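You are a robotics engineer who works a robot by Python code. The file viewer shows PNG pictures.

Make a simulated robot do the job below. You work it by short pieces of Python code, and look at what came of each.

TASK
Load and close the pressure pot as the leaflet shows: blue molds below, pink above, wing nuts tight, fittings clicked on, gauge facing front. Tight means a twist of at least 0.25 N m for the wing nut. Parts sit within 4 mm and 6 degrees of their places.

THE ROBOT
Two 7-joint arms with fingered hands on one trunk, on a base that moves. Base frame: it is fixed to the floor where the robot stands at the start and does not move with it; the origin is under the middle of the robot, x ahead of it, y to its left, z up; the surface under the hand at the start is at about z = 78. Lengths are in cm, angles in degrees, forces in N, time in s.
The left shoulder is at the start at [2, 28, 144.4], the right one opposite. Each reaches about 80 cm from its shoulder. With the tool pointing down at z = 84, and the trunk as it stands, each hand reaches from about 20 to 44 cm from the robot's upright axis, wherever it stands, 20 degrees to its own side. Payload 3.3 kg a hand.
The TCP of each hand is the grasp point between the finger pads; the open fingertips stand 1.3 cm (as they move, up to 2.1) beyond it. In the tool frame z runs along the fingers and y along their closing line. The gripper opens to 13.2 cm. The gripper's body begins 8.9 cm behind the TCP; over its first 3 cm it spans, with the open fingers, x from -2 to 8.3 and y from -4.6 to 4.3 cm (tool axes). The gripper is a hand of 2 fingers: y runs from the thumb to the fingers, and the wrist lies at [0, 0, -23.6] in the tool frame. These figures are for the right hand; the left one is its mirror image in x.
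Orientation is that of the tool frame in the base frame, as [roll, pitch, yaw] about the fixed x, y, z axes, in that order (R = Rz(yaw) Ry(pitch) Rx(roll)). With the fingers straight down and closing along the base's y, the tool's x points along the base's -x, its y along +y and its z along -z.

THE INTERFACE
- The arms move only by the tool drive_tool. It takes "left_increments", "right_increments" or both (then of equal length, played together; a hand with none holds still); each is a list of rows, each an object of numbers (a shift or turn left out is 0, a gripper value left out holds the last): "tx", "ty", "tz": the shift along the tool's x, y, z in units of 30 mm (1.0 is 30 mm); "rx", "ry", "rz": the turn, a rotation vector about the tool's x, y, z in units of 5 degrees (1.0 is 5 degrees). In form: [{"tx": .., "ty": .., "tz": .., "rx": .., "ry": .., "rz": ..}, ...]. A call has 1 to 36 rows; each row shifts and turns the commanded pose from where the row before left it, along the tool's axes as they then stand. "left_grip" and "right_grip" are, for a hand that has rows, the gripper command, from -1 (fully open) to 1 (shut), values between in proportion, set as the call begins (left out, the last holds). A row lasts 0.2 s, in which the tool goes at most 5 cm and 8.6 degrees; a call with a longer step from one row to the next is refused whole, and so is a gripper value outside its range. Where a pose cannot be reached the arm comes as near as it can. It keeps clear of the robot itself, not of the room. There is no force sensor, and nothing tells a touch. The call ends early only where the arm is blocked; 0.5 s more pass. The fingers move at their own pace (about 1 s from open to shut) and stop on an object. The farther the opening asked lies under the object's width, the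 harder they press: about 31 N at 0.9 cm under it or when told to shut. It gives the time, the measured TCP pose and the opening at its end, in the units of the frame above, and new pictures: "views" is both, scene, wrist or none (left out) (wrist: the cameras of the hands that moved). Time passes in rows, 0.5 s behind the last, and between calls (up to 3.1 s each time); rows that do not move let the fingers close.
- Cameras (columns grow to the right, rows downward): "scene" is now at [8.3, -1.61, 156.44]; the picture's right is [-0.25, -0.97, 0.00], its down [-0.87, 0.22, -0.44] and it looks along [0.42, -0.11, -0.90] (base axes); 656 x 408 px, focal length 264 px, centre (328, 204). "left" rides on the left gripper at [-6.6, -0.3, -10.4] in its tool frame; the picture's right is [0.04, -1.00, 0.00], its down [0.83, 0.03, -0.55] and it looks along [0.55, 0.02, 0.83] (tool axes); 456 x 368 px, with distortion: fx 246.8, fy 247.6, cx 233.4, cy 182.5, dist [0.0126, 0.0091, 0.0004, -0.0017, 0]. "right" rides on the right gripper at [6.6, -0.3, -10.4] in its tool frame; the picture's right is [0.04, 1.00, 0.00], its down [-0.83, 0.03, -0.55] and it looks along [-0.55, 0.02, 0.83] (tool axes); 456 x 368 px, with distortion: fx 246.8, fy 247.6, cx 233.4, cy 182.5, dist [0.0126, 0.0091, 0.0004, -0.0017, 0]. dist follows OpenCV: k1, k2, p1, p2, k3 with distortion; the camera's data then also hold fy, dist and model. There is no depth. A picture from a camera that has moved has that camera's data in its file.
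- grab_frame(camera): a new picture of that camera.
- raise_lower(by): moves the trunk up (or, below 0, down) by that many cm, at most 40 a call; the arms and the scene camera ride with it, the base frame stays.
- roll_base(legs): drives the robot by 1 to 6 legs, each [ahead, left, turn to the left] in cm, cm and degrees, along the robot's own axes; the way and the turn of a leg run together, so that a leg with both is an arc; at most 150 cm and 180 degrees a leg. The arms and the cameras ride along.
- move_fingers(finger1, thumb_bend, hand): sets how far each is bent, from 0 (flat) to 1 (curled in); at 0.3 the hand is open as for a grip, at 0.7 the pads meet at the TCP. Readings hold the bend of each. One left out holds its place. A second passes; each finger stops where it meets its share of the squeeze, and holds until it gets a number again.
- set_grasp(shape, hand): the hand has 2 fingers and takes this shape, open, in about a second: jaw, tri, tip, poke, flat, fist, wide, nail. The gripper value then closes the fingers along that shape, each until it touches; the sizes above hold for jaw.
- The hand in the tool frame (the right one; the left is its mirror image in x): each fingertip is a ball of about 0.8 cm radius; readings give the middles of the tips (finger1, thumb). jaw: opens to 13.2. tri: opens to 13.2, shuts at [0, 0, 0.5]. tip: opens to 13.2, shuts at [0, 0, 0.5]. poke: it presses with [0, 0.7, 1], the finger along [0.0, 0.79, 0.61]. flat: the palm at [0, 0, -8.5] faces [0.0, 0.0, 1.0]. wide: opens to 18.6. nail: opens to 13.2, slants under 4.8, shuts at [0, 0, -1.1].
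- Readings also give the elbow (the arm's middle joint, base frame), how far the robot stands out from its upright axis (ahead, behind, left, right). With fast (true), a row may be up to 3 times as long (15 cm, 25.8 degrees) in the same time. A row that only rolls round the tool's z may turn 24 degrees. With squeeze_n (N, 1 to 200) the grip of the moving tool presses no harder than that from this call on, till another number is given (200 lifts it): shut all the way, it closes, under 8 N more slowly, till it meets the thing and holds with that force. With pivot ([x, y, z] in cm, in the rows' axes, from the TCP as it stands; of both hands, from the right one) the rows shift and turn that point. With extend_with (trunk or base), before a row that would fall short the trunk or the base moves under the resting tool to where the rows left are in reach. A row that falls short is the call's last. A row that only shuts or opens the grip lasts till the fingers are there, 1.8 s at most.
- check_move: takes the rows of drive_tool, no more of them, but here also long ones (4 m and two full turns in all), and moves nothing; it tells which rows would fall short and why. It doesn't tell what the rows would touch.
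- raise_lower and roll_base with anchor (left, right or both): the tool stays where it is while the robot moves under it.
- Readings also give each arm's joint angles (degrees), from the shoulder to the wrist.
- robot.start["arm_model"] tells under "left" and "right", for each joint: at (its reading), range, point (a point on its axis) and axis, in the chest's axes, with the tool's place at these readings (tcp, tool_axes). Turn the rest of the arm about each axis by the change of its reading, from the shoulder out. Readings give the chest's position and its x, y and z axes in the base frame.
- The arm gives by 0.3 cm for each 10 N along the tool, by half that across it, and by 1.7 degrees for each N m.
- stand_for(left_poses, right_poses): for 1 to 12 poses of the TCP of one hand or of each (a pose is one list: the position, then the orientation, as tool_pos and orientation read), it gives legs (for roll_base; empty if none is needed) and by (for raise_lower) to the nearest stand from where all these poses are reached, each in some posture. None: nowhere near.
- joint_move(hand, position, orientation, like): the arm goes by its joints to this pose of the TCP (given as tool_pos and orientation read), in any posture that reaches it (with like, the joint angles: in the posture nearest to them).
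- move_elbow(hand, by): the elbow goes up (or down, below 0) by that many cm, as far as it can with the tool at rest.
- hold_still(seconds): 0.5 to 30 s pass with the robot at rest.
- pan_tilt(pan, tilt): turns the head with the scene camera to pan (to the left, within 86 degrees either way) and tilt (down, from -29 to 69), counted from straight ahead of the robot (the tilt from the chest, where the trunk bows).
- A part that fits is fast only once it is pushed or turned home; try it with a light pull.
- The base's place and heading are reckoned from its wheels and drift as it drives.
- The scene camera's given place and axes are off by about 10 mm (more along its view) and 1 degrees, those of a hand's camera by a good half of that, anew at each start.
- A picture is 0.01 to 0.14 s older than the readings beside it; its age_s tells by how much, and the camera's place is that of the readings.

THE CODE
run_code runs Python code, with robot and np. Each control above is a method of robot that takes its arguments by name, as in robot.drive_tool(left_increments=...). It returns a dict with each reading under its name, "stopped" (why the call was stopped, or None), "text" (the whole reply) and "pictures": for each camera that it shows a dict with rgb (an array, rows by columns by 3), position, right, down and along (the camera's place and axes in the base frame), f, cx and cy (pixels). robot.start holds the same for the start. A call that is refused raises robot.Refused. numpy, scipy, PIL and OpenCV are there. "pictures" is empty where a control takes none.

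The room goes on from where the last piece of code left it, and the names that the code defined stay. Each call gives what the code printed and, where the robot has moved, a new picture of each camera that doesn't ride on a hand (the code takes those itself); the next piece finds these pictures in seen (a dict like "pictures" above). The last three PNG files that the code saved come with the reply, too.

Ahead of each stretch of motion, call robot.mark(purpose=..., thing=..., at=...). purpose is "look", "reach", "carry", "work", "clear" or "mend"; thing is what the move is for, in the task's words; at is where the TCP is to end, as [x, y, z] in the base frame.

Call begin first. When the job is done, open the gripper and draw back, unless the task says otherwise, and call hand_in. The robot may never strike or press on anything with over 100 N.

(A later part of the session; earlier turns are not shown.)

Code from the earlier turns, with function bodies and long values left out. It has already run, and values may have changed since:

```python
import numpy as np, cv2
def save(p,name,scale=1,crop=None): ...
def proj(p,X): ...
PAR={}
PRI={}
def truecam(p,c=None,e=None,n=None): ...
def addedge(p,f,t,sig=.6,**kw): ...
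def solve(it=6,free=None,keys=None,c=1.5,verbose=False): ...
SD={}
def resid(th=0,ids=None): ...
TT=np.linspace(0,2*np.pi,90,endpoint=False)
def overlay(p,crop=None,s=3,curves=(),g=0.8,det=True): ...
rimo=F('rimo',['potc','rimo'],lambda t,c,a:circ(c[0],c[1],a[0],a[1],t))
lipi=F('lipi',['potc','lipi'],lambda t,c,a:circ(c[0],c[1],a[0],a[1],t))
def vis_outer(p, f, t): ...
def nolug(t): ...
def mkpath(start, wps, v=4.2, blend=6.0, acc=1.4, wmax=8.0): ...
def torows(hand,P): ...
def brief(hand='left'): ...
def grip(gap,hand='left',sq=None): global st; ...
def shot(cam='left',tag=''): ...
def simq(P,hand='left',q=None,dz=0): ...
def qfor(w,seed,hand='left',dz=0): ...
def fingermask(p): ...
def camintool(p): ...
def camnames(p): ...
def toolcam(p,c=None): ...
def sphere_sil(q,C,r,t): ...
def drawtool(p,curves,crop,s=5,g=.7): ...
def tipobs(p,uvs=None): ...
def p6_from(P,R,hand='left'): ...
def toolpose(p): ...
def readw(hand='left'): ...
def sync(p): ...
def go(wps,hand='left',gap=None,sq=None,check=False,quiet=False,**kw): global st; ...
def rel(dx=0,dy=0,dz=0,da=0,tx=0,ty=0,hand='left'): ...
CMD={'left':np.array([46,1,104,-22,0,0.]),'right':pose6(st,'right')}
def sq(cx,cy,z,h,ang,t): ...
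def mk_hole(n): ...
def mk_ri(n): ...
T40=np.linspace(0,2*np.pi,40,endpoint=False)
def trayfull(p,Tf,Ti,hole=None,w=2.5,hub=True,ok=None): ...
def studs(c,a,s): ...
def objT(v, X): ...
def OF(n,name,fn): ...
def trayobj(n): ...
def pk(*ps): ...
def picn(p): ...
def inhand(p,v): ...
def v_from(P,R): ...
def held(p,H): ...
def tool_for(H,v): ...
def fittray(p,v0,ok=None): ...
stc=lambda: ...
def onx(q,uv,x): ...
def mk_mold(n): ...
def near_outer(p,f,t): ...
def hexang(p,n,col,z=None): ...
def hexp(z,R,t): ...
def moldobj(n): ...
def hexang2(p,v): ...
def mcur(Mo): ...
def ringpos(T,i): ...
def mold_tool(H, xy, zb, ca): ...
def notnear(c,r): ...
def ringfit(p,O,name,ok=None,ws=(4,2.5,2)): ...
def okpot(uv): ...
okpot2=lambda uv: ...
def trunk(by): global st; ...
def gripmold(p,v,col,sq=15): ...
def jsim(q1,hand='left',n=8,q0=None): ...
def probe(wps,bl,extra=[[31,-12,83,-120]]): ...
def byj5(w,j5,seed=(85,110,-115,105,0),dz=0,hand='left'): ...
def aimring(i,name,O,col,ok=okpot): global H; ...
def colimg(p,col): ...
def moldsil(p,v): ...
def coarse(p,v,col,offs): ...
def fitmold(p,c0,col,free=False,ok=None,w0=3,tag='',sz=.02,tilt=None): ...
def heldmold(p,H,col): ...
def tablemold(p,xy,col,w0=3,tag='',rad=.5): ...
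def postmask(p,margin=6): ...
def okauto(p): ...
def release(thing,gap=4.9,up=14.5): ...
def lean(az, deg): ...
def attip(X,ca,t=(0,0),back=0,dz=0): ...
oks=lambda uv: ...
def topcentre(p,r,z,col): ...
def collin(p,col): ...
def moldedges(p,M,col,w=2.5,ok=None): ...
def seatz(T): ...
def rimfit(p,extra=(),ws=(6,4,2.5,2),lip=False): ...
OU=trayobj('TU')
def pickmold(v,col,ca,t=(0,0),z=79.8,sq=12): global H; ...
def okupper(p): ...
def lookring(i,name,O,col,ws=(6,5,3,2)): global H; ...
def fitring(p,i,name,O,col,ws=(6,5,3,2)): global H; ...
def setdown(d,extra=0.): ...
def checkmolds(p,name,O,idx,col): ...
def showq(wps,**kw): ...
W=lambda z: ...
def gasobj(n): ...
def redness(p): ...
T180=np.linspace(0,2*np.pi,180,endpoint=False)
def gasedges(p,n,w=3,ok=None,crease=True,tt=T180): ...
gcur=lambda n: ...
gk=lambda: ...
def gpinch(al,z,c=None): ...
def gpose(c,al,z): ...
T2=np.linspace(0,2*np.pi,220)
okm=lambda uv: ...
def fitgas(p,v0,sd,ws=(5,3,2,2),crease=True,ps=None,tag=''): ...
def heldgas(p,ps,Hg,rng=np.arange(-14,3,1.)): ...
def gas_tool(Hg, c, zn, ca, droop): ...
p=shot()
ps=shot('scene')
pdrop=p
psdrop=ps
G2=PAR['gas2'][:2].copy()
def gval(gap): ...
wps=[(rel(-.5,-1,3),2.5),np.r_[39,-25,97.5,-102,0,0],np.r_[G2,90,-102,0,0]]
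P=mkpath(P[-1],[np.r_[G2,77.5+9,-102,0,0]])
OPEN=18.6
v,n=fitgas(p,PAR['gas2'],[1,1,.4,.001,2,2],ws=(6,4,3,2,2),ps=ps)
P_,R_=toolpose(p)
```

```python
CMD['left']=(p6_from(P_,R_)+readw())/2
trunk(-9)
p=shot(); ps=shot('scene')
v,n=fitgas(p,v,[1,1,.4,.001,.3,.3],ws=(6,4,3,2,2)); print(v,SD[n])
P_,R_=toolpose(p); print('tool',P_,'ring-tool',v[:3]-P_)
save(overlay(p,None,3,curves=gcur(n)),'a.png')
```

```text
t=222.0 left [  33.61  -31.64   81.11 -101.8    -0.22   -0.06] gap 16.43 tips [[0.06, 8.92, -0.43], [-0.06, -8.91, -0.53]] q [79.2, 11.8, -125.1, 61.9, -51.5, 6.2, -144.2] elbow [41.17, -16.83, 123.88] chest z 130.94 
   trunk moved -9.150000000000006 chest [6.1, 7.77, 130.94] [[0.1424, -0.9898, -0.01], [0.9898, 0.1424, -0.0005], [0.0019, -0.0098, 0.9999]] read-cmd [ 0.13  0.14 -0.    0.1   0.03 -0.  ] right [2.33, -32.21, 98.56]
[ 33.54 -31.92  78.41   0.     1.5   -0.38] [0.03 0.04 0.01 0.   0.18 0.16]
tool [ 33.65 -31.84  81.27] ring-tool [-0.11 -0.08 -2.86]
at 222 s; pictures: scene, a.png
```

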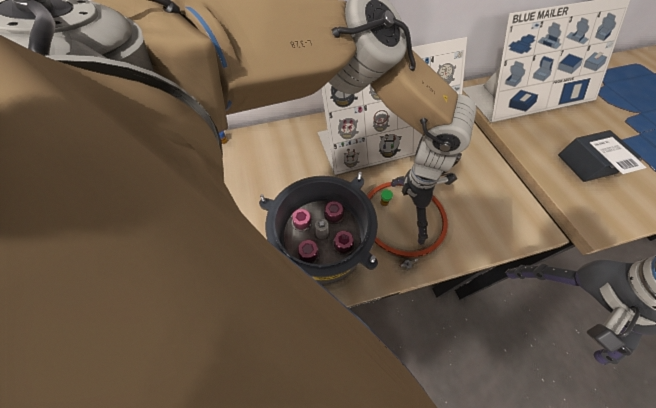

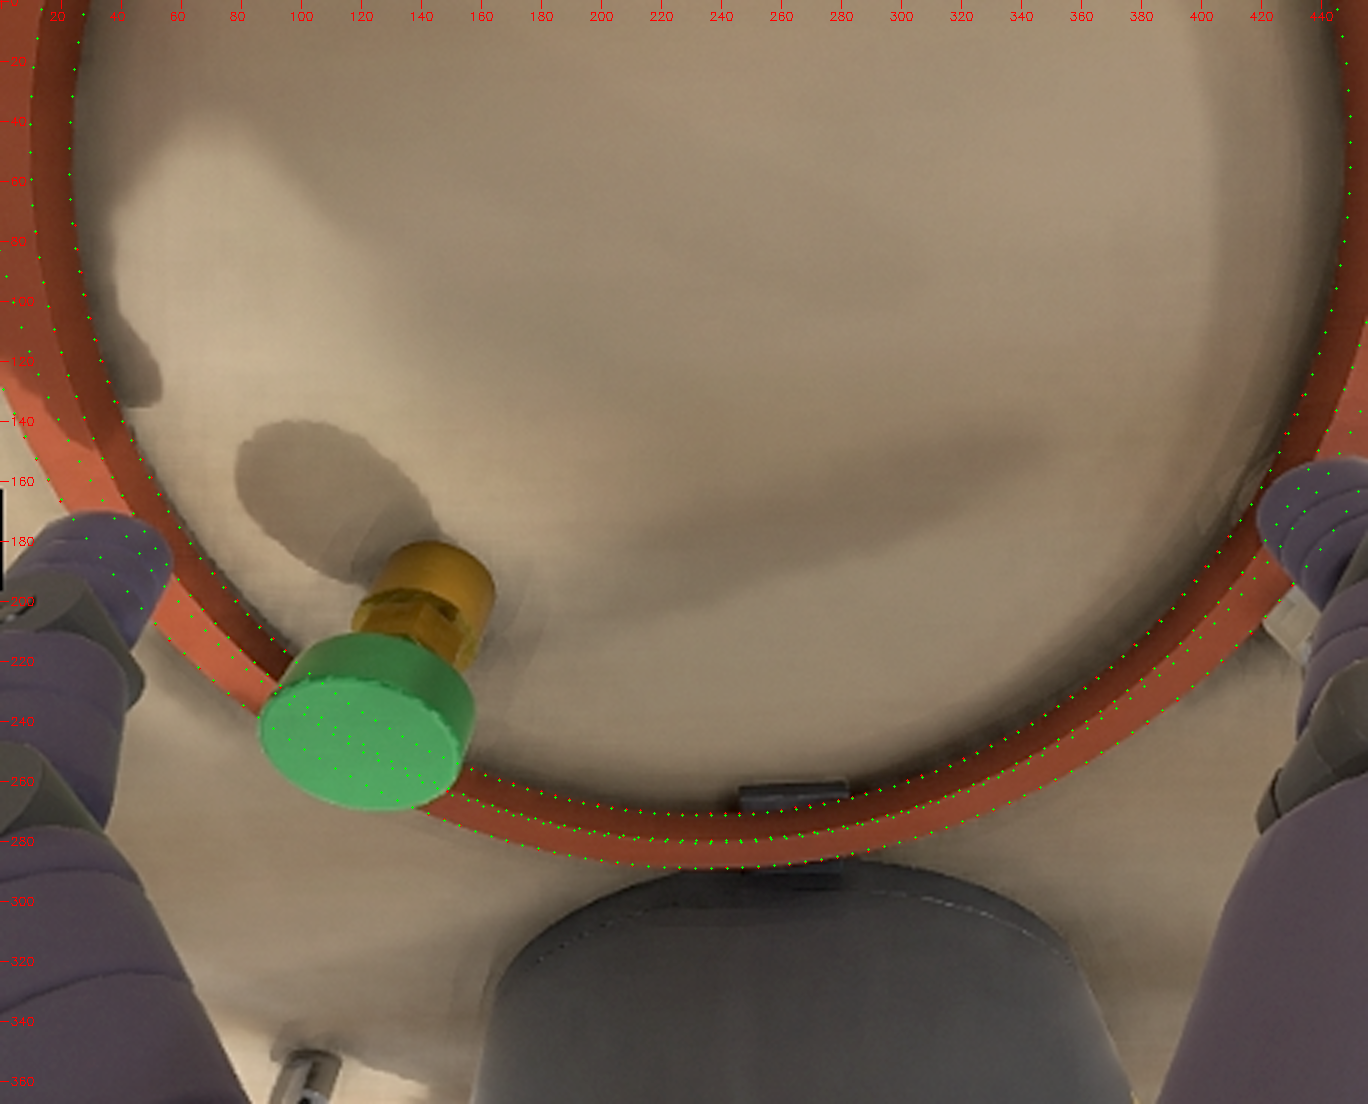

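```python
CMD['left']=(p6_from(P_,R_)+readw())/2
go([(rel(-.11,-.08,-2.4),1.2),(rel(-.11,-.08,-3.08),.4)],blend=.05)
grip(18.6)
st=robot.hold_still(seconds=.6); brief()
p=shot(); ps=shot('scene')
v,n=fitgas(p,v,[1,1,.4,.001,1,1],ws=(6,4,3,2,2),ps=ps); print(v,SD[n])
P_,R_=toolpose(p); print('tool',P_,'ring-tool',v[:3]-P_)
save(overlay(p,None,3,curves=gcur(n)),'a.png'); save(overlay(ps,(355,150,475,285),7,curves=gcur(n)[1:2],g=.7,det=False),'b.png')
```

```text
t=223.2 left [  33.52  -31.8    78.21 -102.     -0.24   -0.15] gap 16.56 tips [[0.01, 8.79, -0.45], [0.02, -8.98, -0.62]] q [74.6, 8.4, -127.1, 53.5, -48.6, 8.0, -146.4] elbow [39.57, -16.67, 121.78] chest z 130.94 
   rows 4 read-cmd [-0.01 -0.02  0.1  -0.17  0.   -0.1 ]
t=224.9 left [  33.39  -31.77   77.96 -101.7    -0.26   -0.25] gap 18.46 tips [[0.12, 9.51, -0.62], [0.02, -9.71, -1.23]] q [74.4, 8.4, -127.1, 53.4, -48.5, 7.9, -146.4] elbow [39.57, -16.67, 121.78] chest z 130.94 
t=225.5 left [  33.37  -31.76   77.94 -101.7    -0.24   -0.16] gap 18.32 tips [[-0.04, 9.56, -0.67], [0.02, -9.71, -1.23]] q [74.4, 8.3, -127.1, 53.4, -48.5, 7.9, -146.4] elbow [39.88, -16.73, 121.46] chest z 130.94 
[ 33.46 -31.86  78.33   0.     1.31   0.43] [0.02 0.02 0.02 0.   0.13 0.07]
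tool [ 33.46 -31.79  78.01] ring-tool [ 0.   -0.06  0.32]
at 225 s; pictures: scene, a.png, b.png
```

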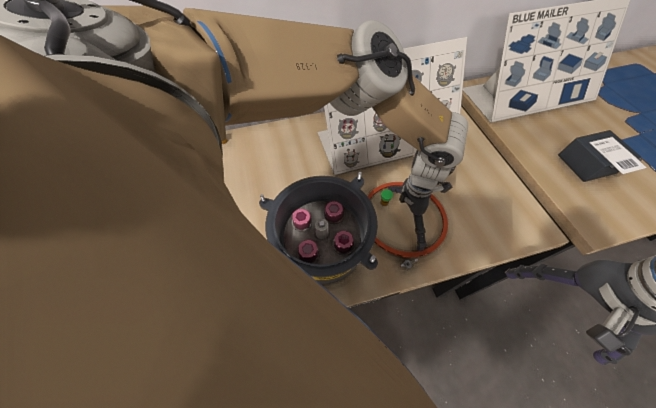

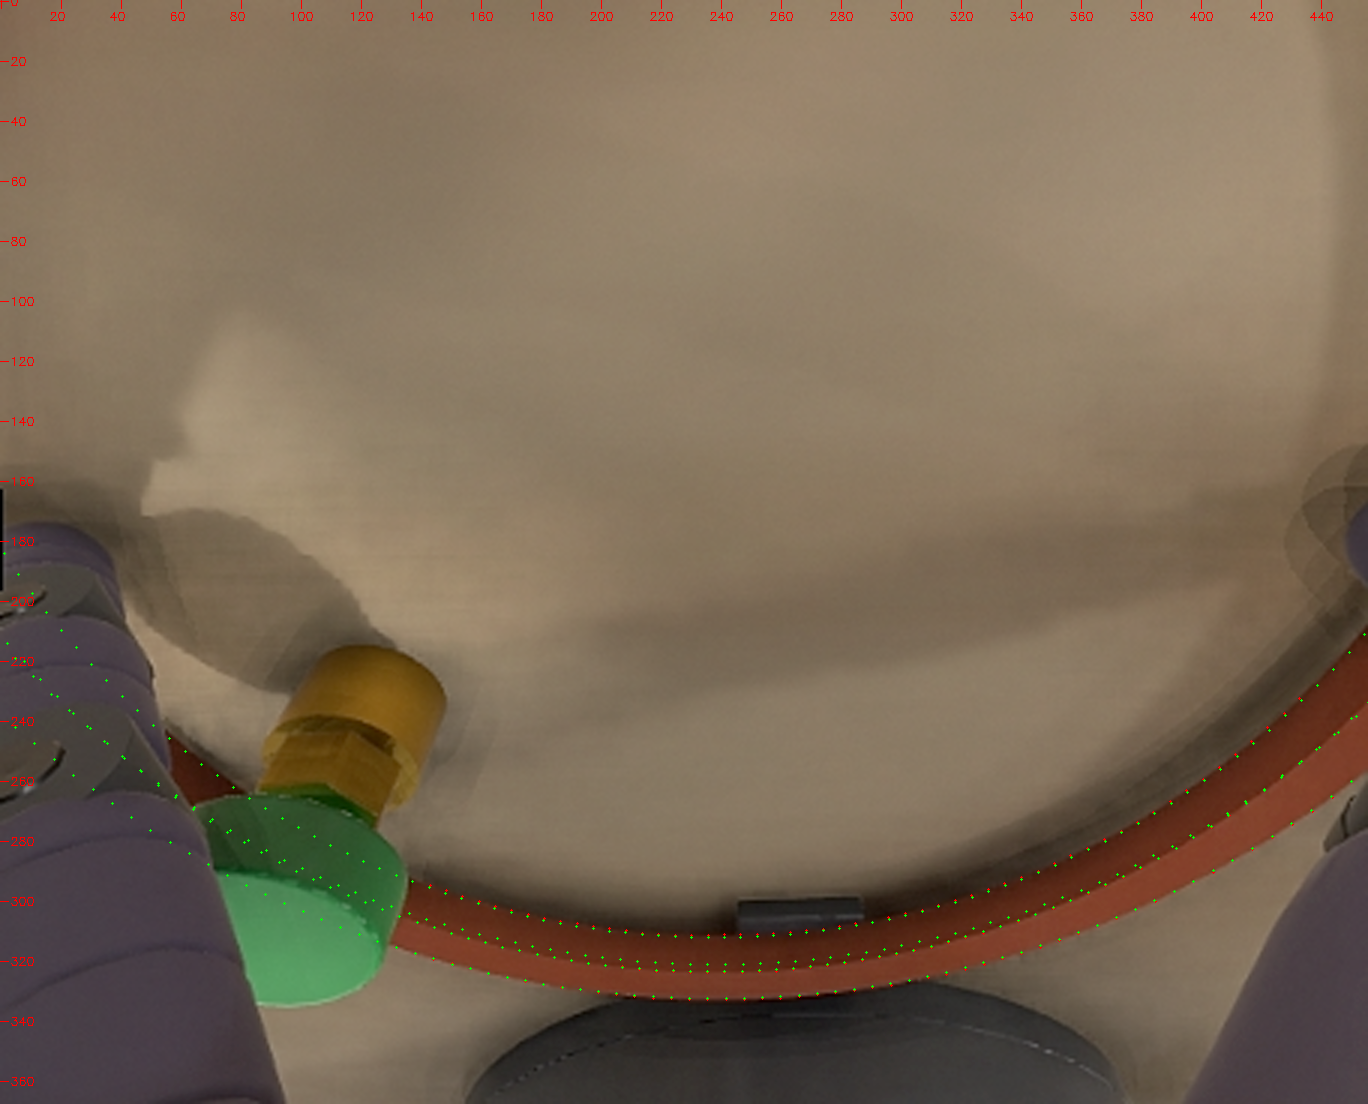

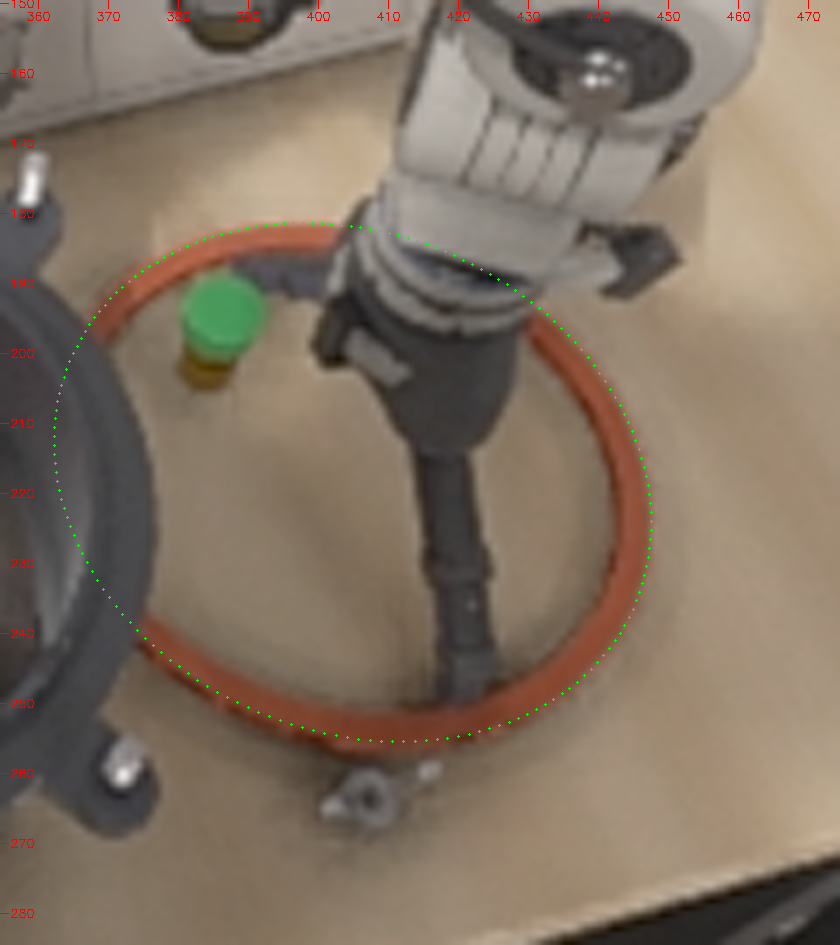

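```python
Hg=inhand(p,v); print(Hg[0])
robot.mark(purpose='carry',thing='red gasket',at=[36.6,-8.4,91.7])
go([(rel(.1,0,.7),.6),(rel(.4,-.3,2.2),.8)],blend=.3)
def gascheck(Hg,crop=None):
    p=shot(); ps=shot('scene'); v0=held(p,Hg)
    v,n=fitgas(p,v0,[1,1,1,.001,3,3],ws=(8,5,3,2,2),ps=ps); Hn=inhand(p,v)
    print('ring',v,'in hand',Hn[0],'normal in tool',np.degrees(Hn[1][:2,2]),'was',Hg[0],np.degrees(Hg[1][:2,2]))
    c=proj(truecam(ps),v[:3])
    save(overlay(p,None,2,curves=gcur(n)),'a.png'); save(overlay(ps,(c[0]-70,c[1]-65,c[0]+70,c[1]+65),7,curves=gcur(n)[1:2],g=.7,det=False),'b.png')
    return p,ps,v,n,Hn
p,ps,v,n,Hg=gascheck(Hg)
```

```text
[-0.06  0.02 -0.32]
t=226.8 left [  33.86  -31.94   80.05 -101.8    -0.22   -0.06] gap 18.59 tips [[-0.03, 9.27, -0.4], [-0.04, -9.91, -1.37]] q [77.7, 10.7, -126.1, 58.2, -50.3, 7.5, -145.6] elbow [41.03, -17.17, 123.21] chest z 130.94 
   rows 4 read-cmd [-0.07  0.14 -0.26  0.03  0.02 -0.  ]
ring [ 33.62 -32.07  80.42  -0.01   1.34   2.03] in hand [-0.06 -0.42 -0.28] normal in tool [-1.2   2.32] was [-0.06  0.02 -0.32] [-1.39  0.95]
at 227 s; pictures: scene, a.png, b.png
```

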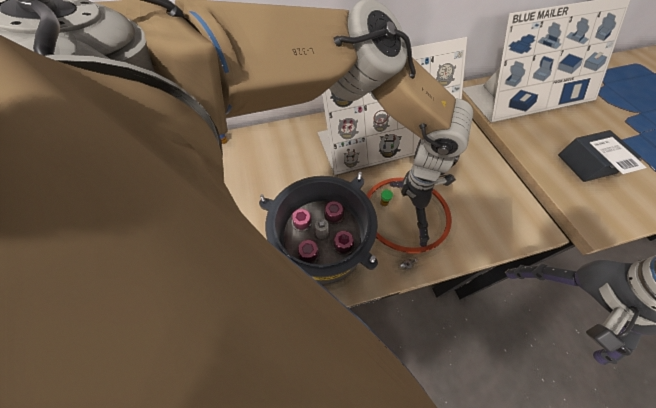

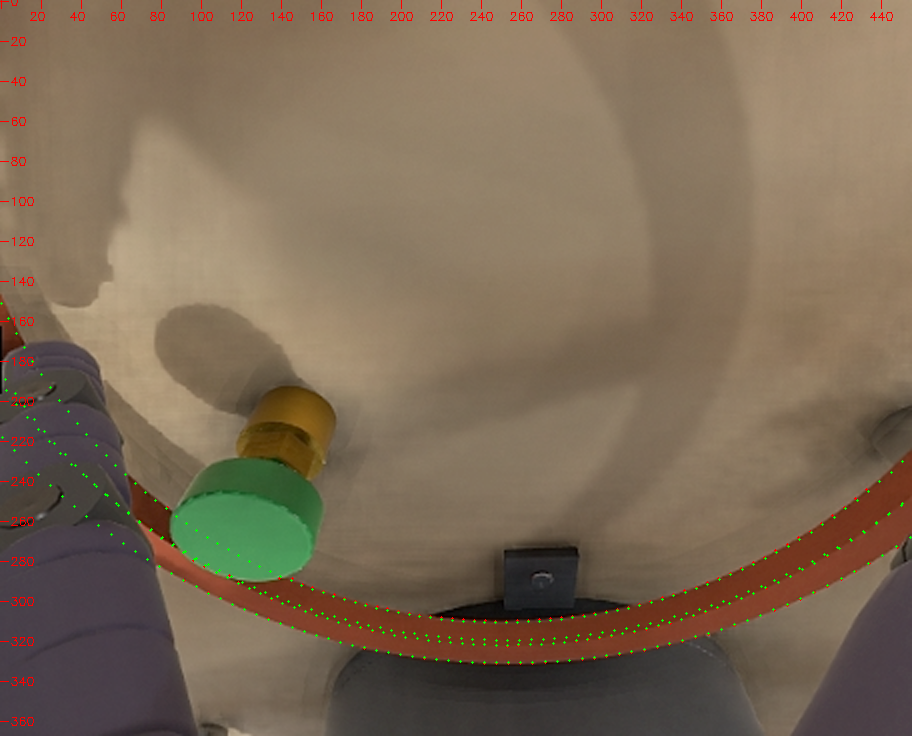

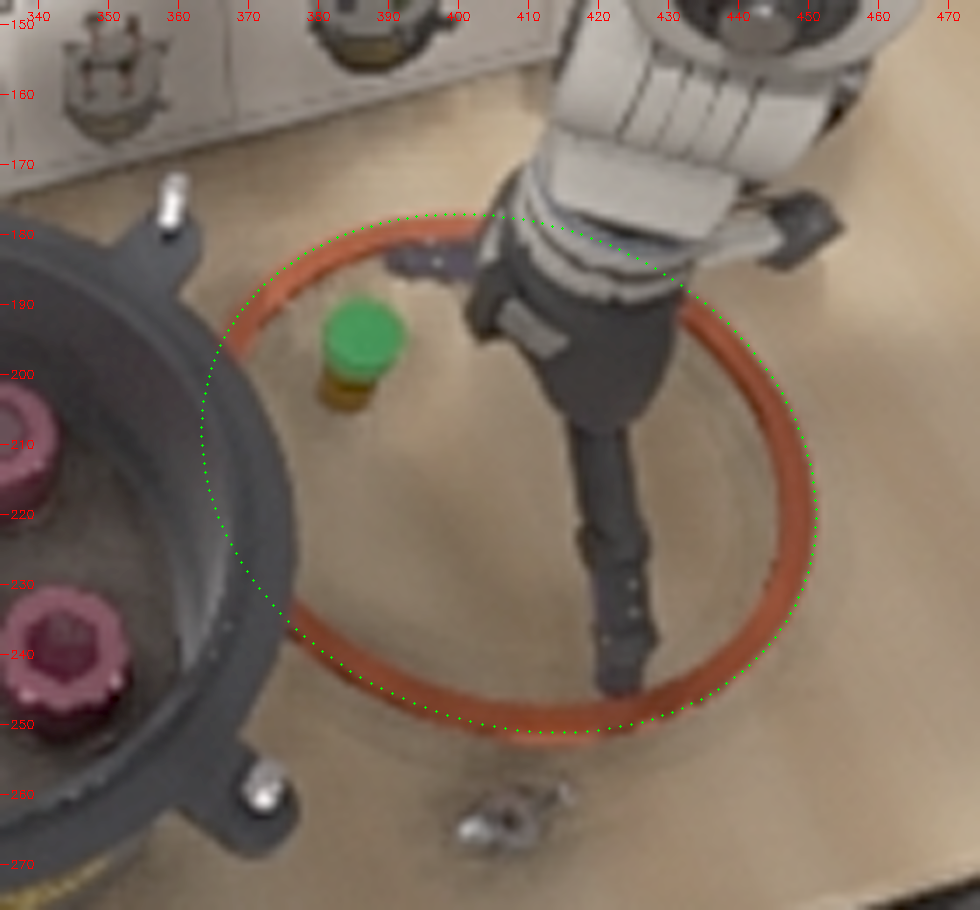

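```python
go([(rel(0,-.1,3.2),1.5),(rel(-.2,-1.2,5.8),1.5)],blend=1)
p,ps,v,n,Hg=gascheck(Hg)
```

```text
t=228.3 left [  33.79  -33.32   85.76 -101.8    -0.22   -0.06] gap 18.43 tips [[0.0, 9.51, -0.46], [-0.08, -9.77, -1.3]] q [85.6, 12.7, -123.6, 65.0, -56.0, 9.1, -143.4] elbow [42.25, -17.46, 126.95] chest z 130.93 
   rows 5 read-cmd [ 0.06 -0.04 -0.35  0.03  0.02 -0.  ]
ring [ 33.64 -33.34  86.25  -0.04   0.74   1.04] in hand [ 0.14 -0.25 -0.25] normal in tool [-0.93  1.23] was [-0.06 -0.42 -0.28] [-1.2   2.32]
at 228 s; pictures: scene, a.png, b.png
```

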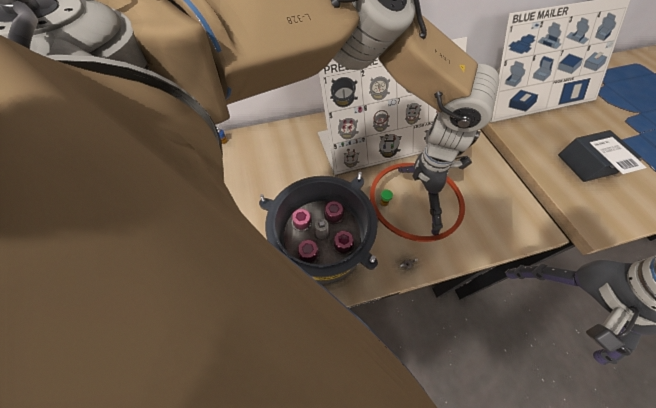

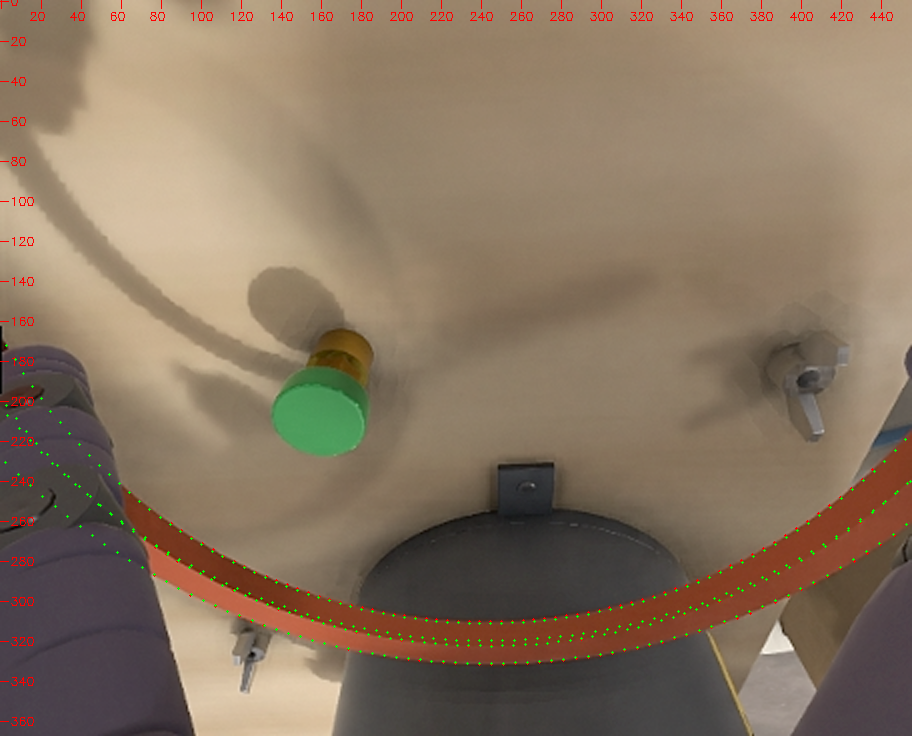

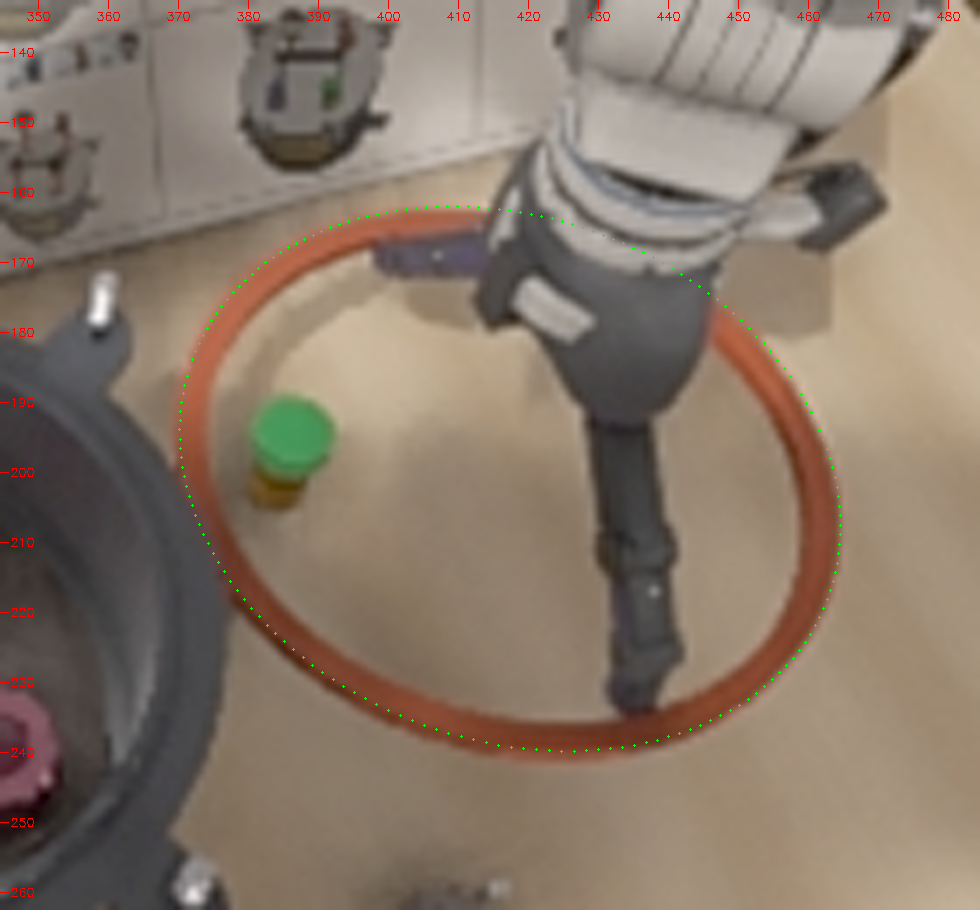

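```python
pr=shot('right'); P_,R_=toolpose(p); tip=P_+R_@np.array(st['left_fingertips'][1]); uv=proj(truecam(pr),tip); print(uv)
save(overlay(pr,None,2,g=.7),'a.png')
if 0<uv[0]<456: save(overlay(pr,(uv[0]-50,uv[1]-50,uv[0]+50,uv[1]+50),9,g=.7),'b.png')
```

```text
[455.77 143.46]
at 228 s; pictures: a.png, b.png
```

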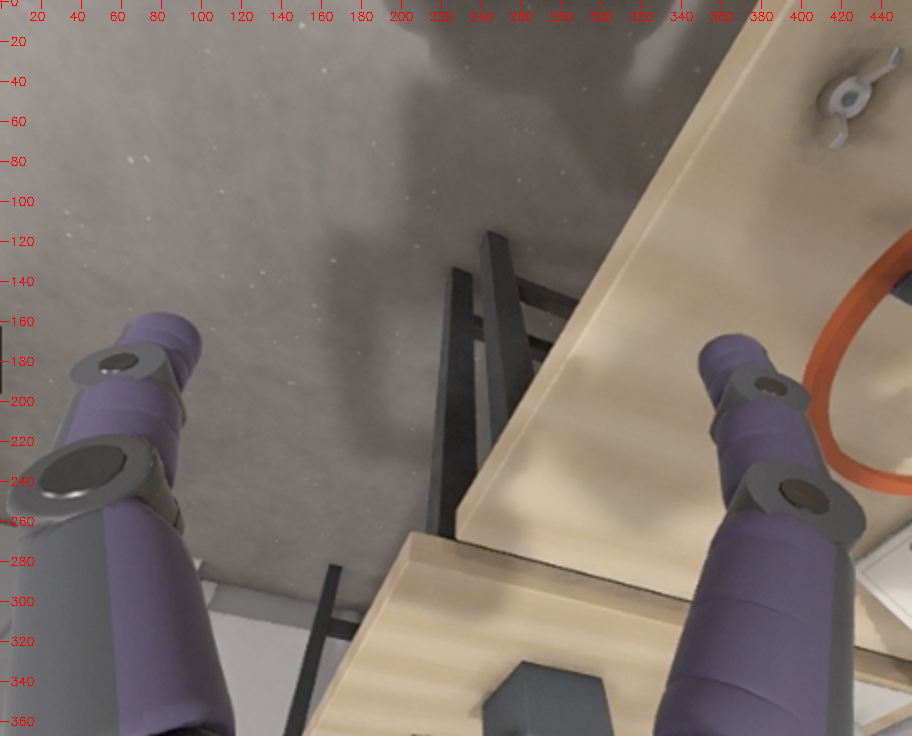

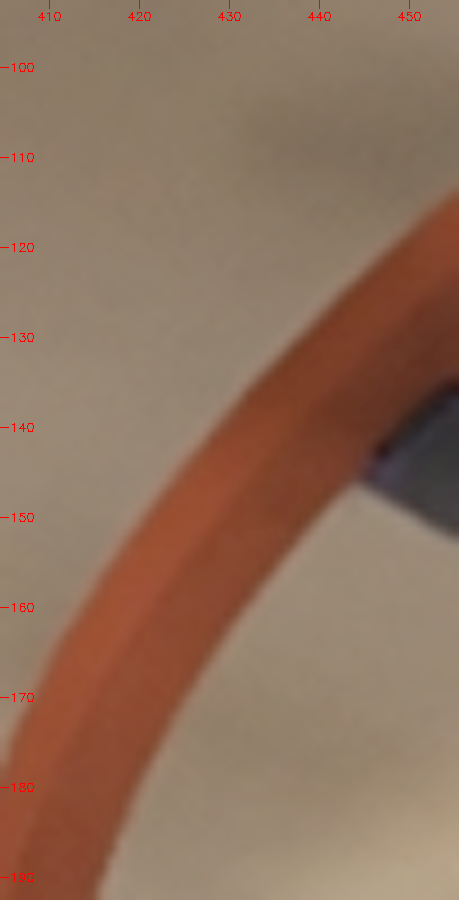

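```python
trunk(11)
p,ps,v,n,Hg=gascheck(Hg)
```

```text
t=230.1 left [  33.7   -33.35   96.75 -102.     -0.22   -0.06] gap 18.34 tips [[-0.04, 9.41, -0.49], [-0.07, -9.91, -1.39]] q [86.5, 12.3, -125.8, 65.8, -54.6, 10.5, -141.9] elbow [41.74, -17.22, 138.4] chest z 141.69 
   trunk moved 10.759999999999991 chest [6.11, 7.79, 141.69] [[0.1424, -0.9898, -0.0053], [0.9898, 0.1424, -0.0006], [0.0013, -0.0052, 1.0]] read-cmd [-0.03 -0.07 -0.36 -0.17  0.02 -0.  ] right [2.37, -32.19, 109.58]
ring [ 33.51 -33.3   97.19  -0.03   0.98   2.23] in hand [ 0.1  -0.23 -0.27] normal in tool [-0.76  2.49] was [ 0.14 -0.25 -0.25] [-0.93  1.23]
at 230 s; pictures: scene, a.png, b.png
```

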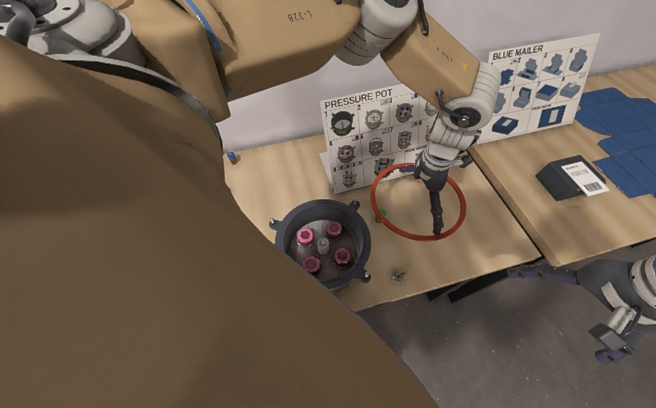

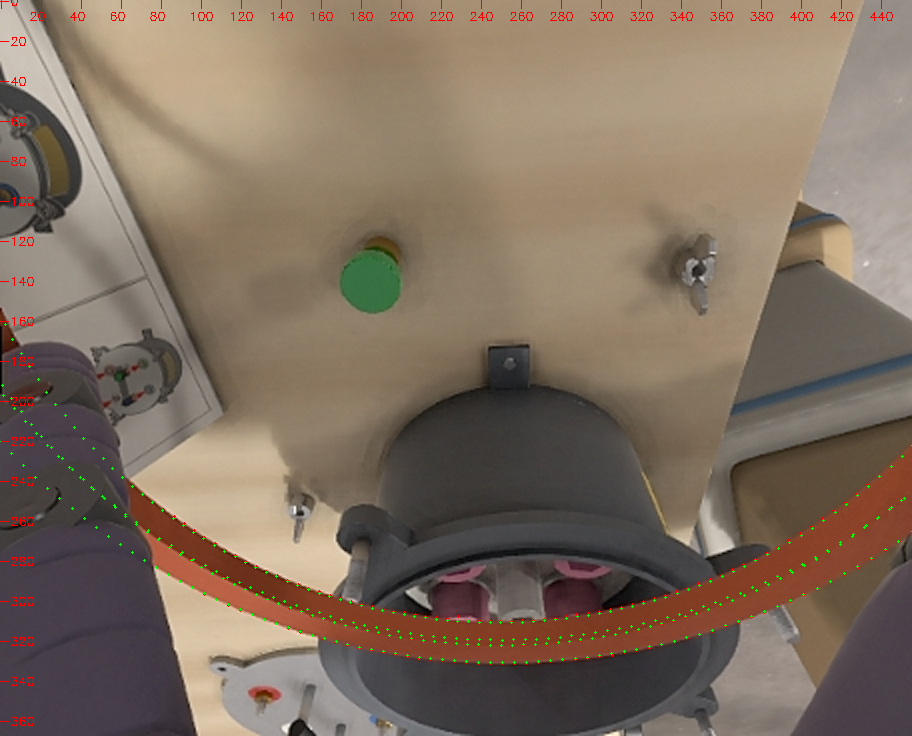

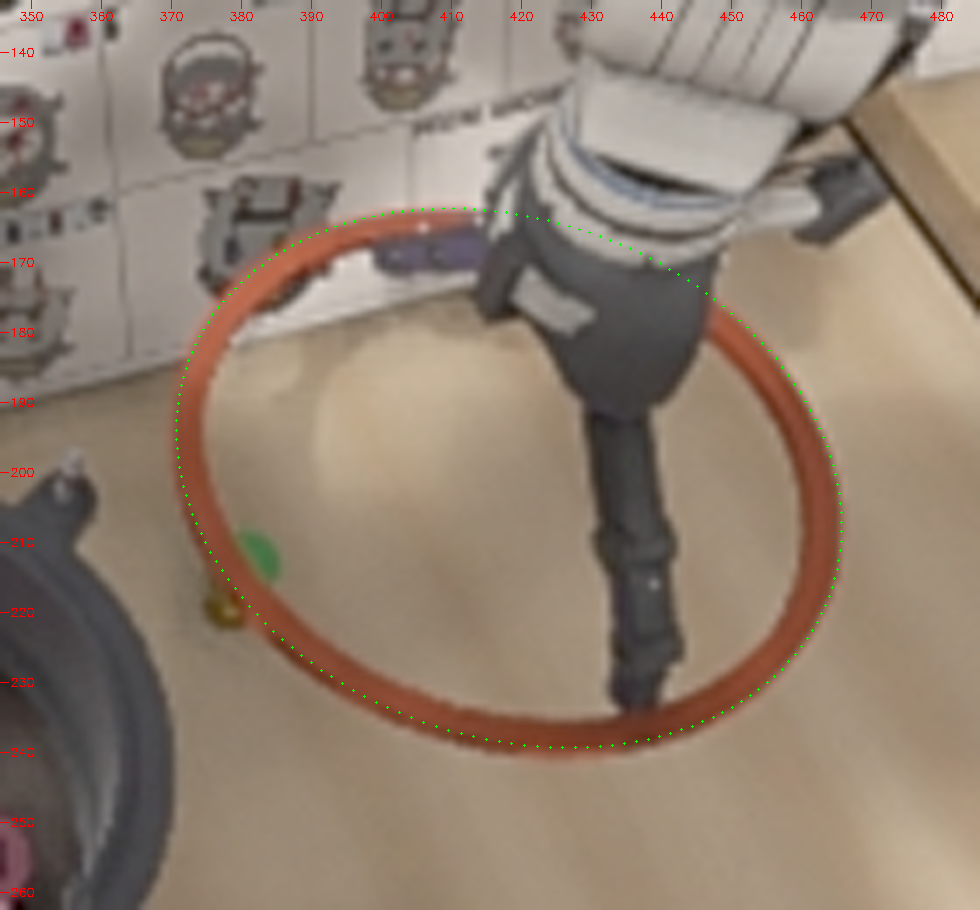

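```python
CMD['left']=(p6_from(*toolpose(p))+readw())/2
def ring_tool(Hg,c,z,ca):
    w=tool_for(Hg,[c[0],c[1],z,0,0,0]); d=ca-w[3]; w=tool_for(Hg,[c[0],c[1],z,d,0,0]); w[3]=ca+(w[3]-ca+180)%360-180; return w
w1=ring_tool(Hg,c:=PAR['potc'],97.2,-102); w2=ring_tool(Hg,c,93.0,-102); print(w1,w2)
w1[4:]*=.85; w2[4:]*=.85
wps=[(w1,2.6),(w2,1.3)]
go(wps+[w2-[0,0,1.5,0,0,0]],check=True,blend=1.5,acc=.7)
go(wps,blend=1.5,acc=.7)
p,ps,v,n,Hg=gascheck(Hg)
save(overlay(p,None,3,curves=gcur(n)+[lipi(T180),rimo(T180)]),'a.png')
```

```text
[  36.81   -8.52   96.94 -102.     -1.26   -2.28] [  36.81   -8.52   92.74 -102.     -1.26   -2.28]
16 rows; every row is in reach
t=234.5 left [  36.69   -8.25   92.92 -101.89   -0.78   -1.78] gap 18.45 tips [[0.03, 9.17, -0.38], [0.0, -9.99, -1.4]] q [72.7, 40.0, -124.4, 123.6, -57.8, -36.8, -122.2] elbow [53.78, -8.93, 133.16] chest z 141.67 
   rows 15 read-cmd [-0.15  0.19  0.18  0.14  0.29  0.16]
ring [36.36 -8.16 93.23  0.13  0.46  0.78] in hand [ 0.05 -0.38 -0.24] normal in tool [-0.75  2.79] was [ 0.1  -0.23 -0.27] [-0.76  2.49]
at 234 s; pictures: scene, b.png, a.png
```

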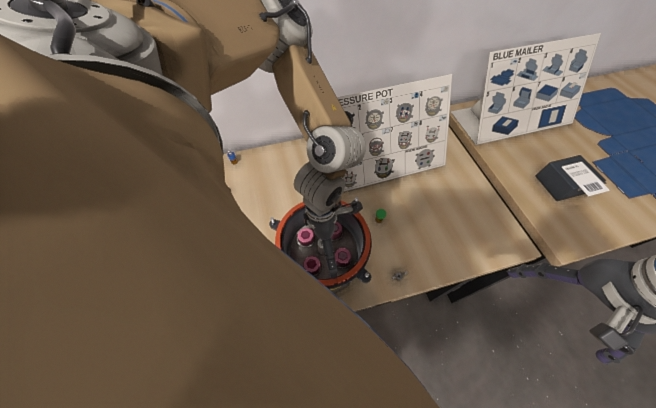

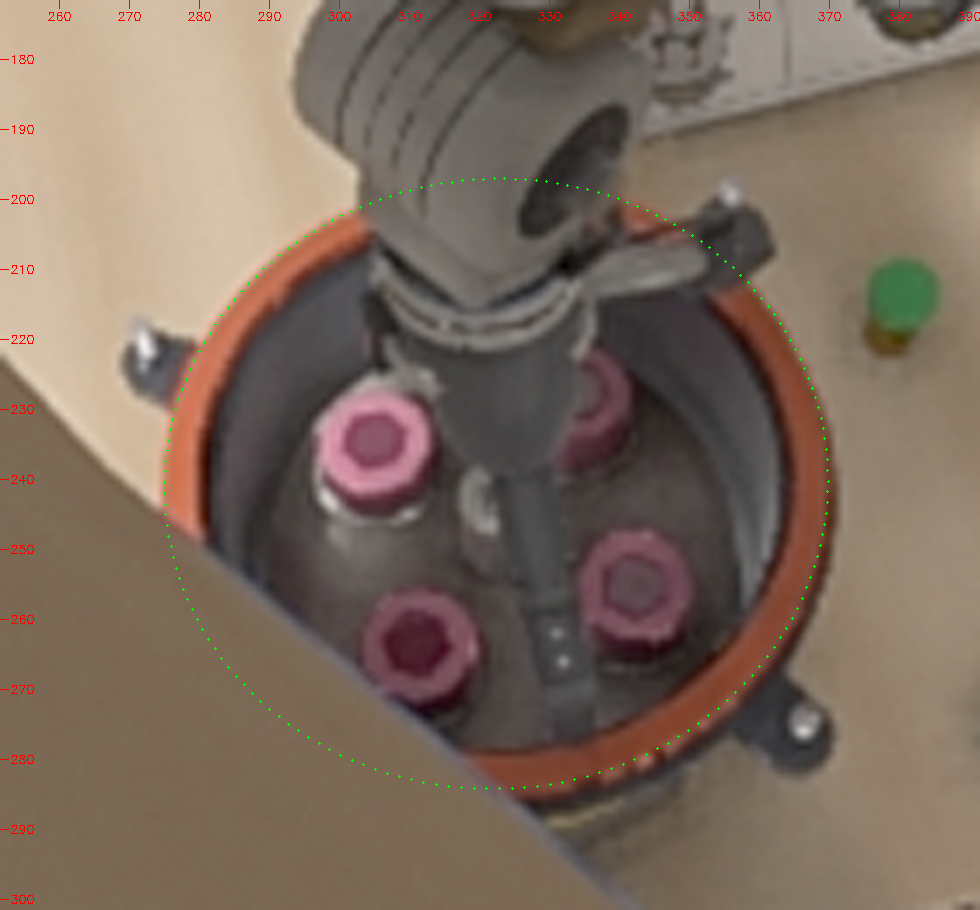

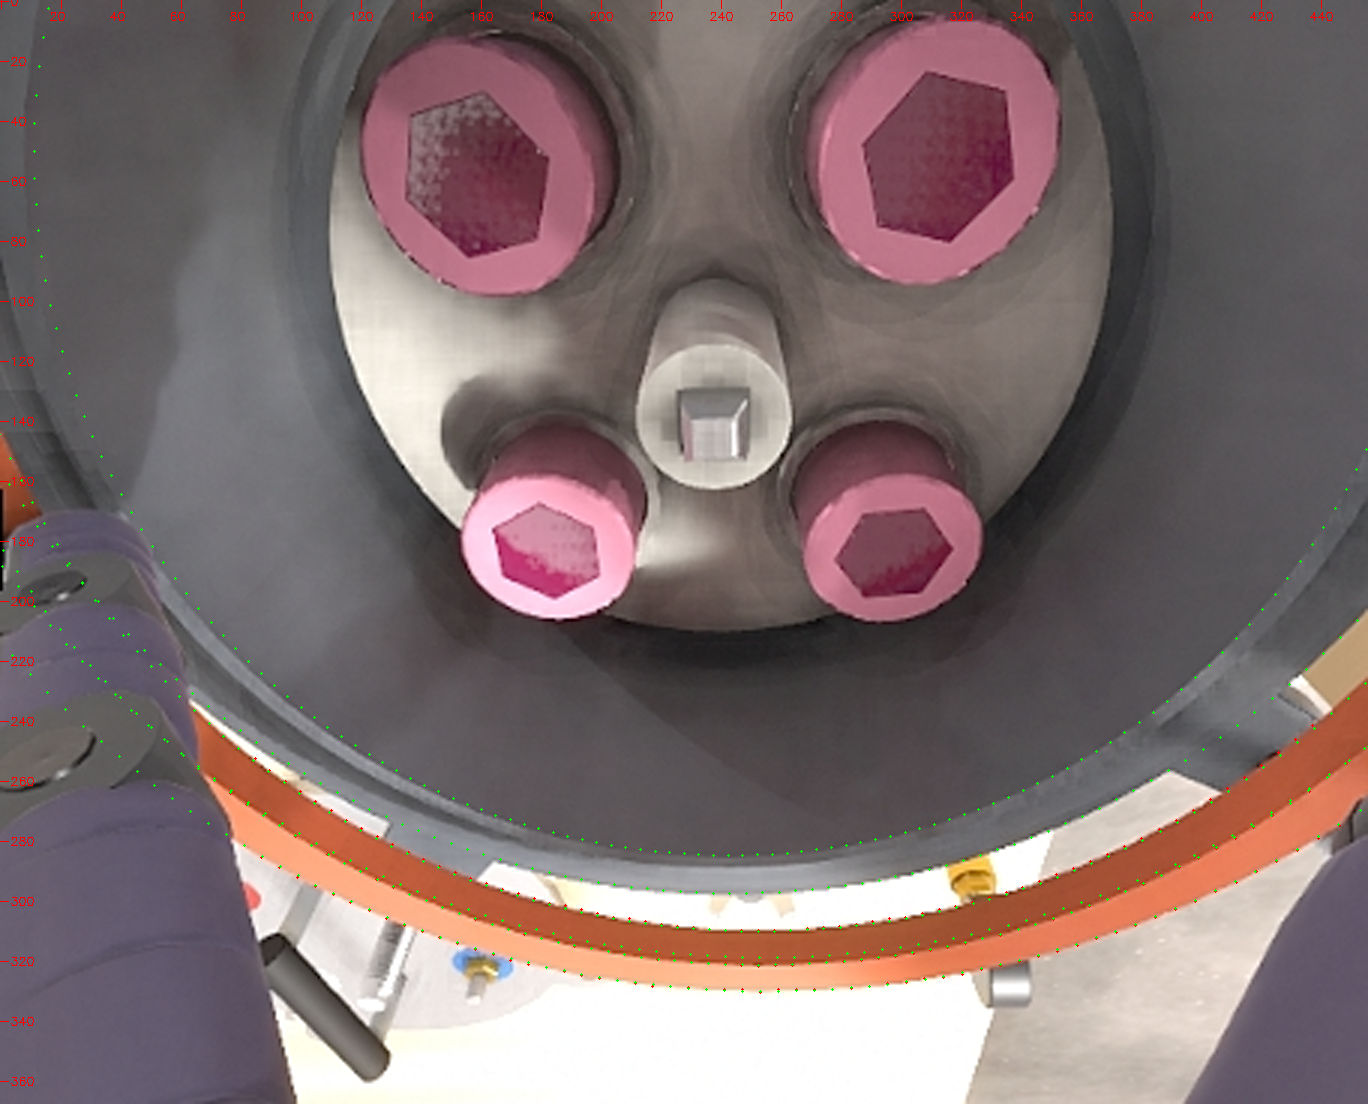

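```python
def notred(p):
    m=cv2.dilate((redness(p)>.25).astype(np.uint8),np.ones((7,7),np.uint8)) 
    return lambda uv:m[np.clip(uv[:,1],0,m.shape[0]-1).astype(int),np.clip(uv[:,0],0,m.shape[1]-1).astype(int)]==0
def potfit(p,ws=(4,3,2),tray=True):
    PRI[picn(p)]=(np.zeros(6),np.array([.12,.12,.12,.1,.1,.1])); ok=notred(p)
    for w in ws:
        addedge(p,rimo,nolug(vis_outer(p,rimo,T2)),w=w,thr=8,pol=1,ok=ok); addedge(p,lipi,T2,w=w,thr=5,pol=1,ok=ok)
        if tray:
            addedge(p,OU[0][0],T2,w=w,thr=8,pol=-1,ok=ok); addedge(p,OU[0][1],T40,w=w,thr=8,pol=-1)
        solve(3,free=[picn(p)],keys=[k for k in pk(p) if not k[1].startswith('gs')])
potfit(p); print(PAR[picn(p)]); resid(0,[p['id']])
v1,n1=fitgas(p,v,[1,1,1,.001,3,3],ws=(3,2,2),tag='h'); print('hand only',v1,SD[n1])
print('scene pic offsets earlier',PAR[picn(psdrop)])
v2,n2=fitgas(p,v,[1,1,1,.001,3,3],ws=(3,2,2),ps=ps,tag='b'); print('both',v2,SD[n2])
P_,R_=toolpose(p); tp=np.array(st['left_fingertips']); print('tips world',P_+tp@R_.T,'mid',P_+tp.mean(0)@R_.T)
print('pot',PAR['potc'])
save(overlay(p,None,3,curves=gcur(n2)+[lipi(T180),rimo(T180)]),'a.png')
```

```text
[ 0.07  0.02  0.06 -0.1  -0.08 -0.04]
(118, 'gs118ot', 'e') 59 med|r| 0.80 mean 0.80
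(118, 'gs118ib', 'e') 66 med|r| 1.17 mean 1.17
(118, 'gs118itc', 'e') 66 med|r| 0.74 mean 0.74
(118, 'rimo', 'e') 53 med|r| 0.13 mean -0.02
(118, 'lipi', 'e') 108 med|r| 0.12 mean -0.04
(118, 'TUdisc', 'e') 110 med|r| 0.20 mean 0.05
(118, 'TUhub', 'e') 40 med|r| 0.19 mean -0.12
hand only [36.21 -8.54 93.23  0.13  1.32  0.71] [0.08 0.09 0.02 0.   0.21 0.28]
scene pic offsets earlier [ 0.    0.02 -0.03  0.03 -0.    0.  ]
both [36.36 -8.16 93.18  0.13  0.47  1.12] [0.02 0.02 0.01 0.   0.11 0.07]
tips world [[ 45.63 -10.07  93.62]
 [ 26.84  -6.2   94.02]] mid [36.24 -8.14 93.82]
pot [36.6  -8.37]
at 234 s; pictures: a.png
```

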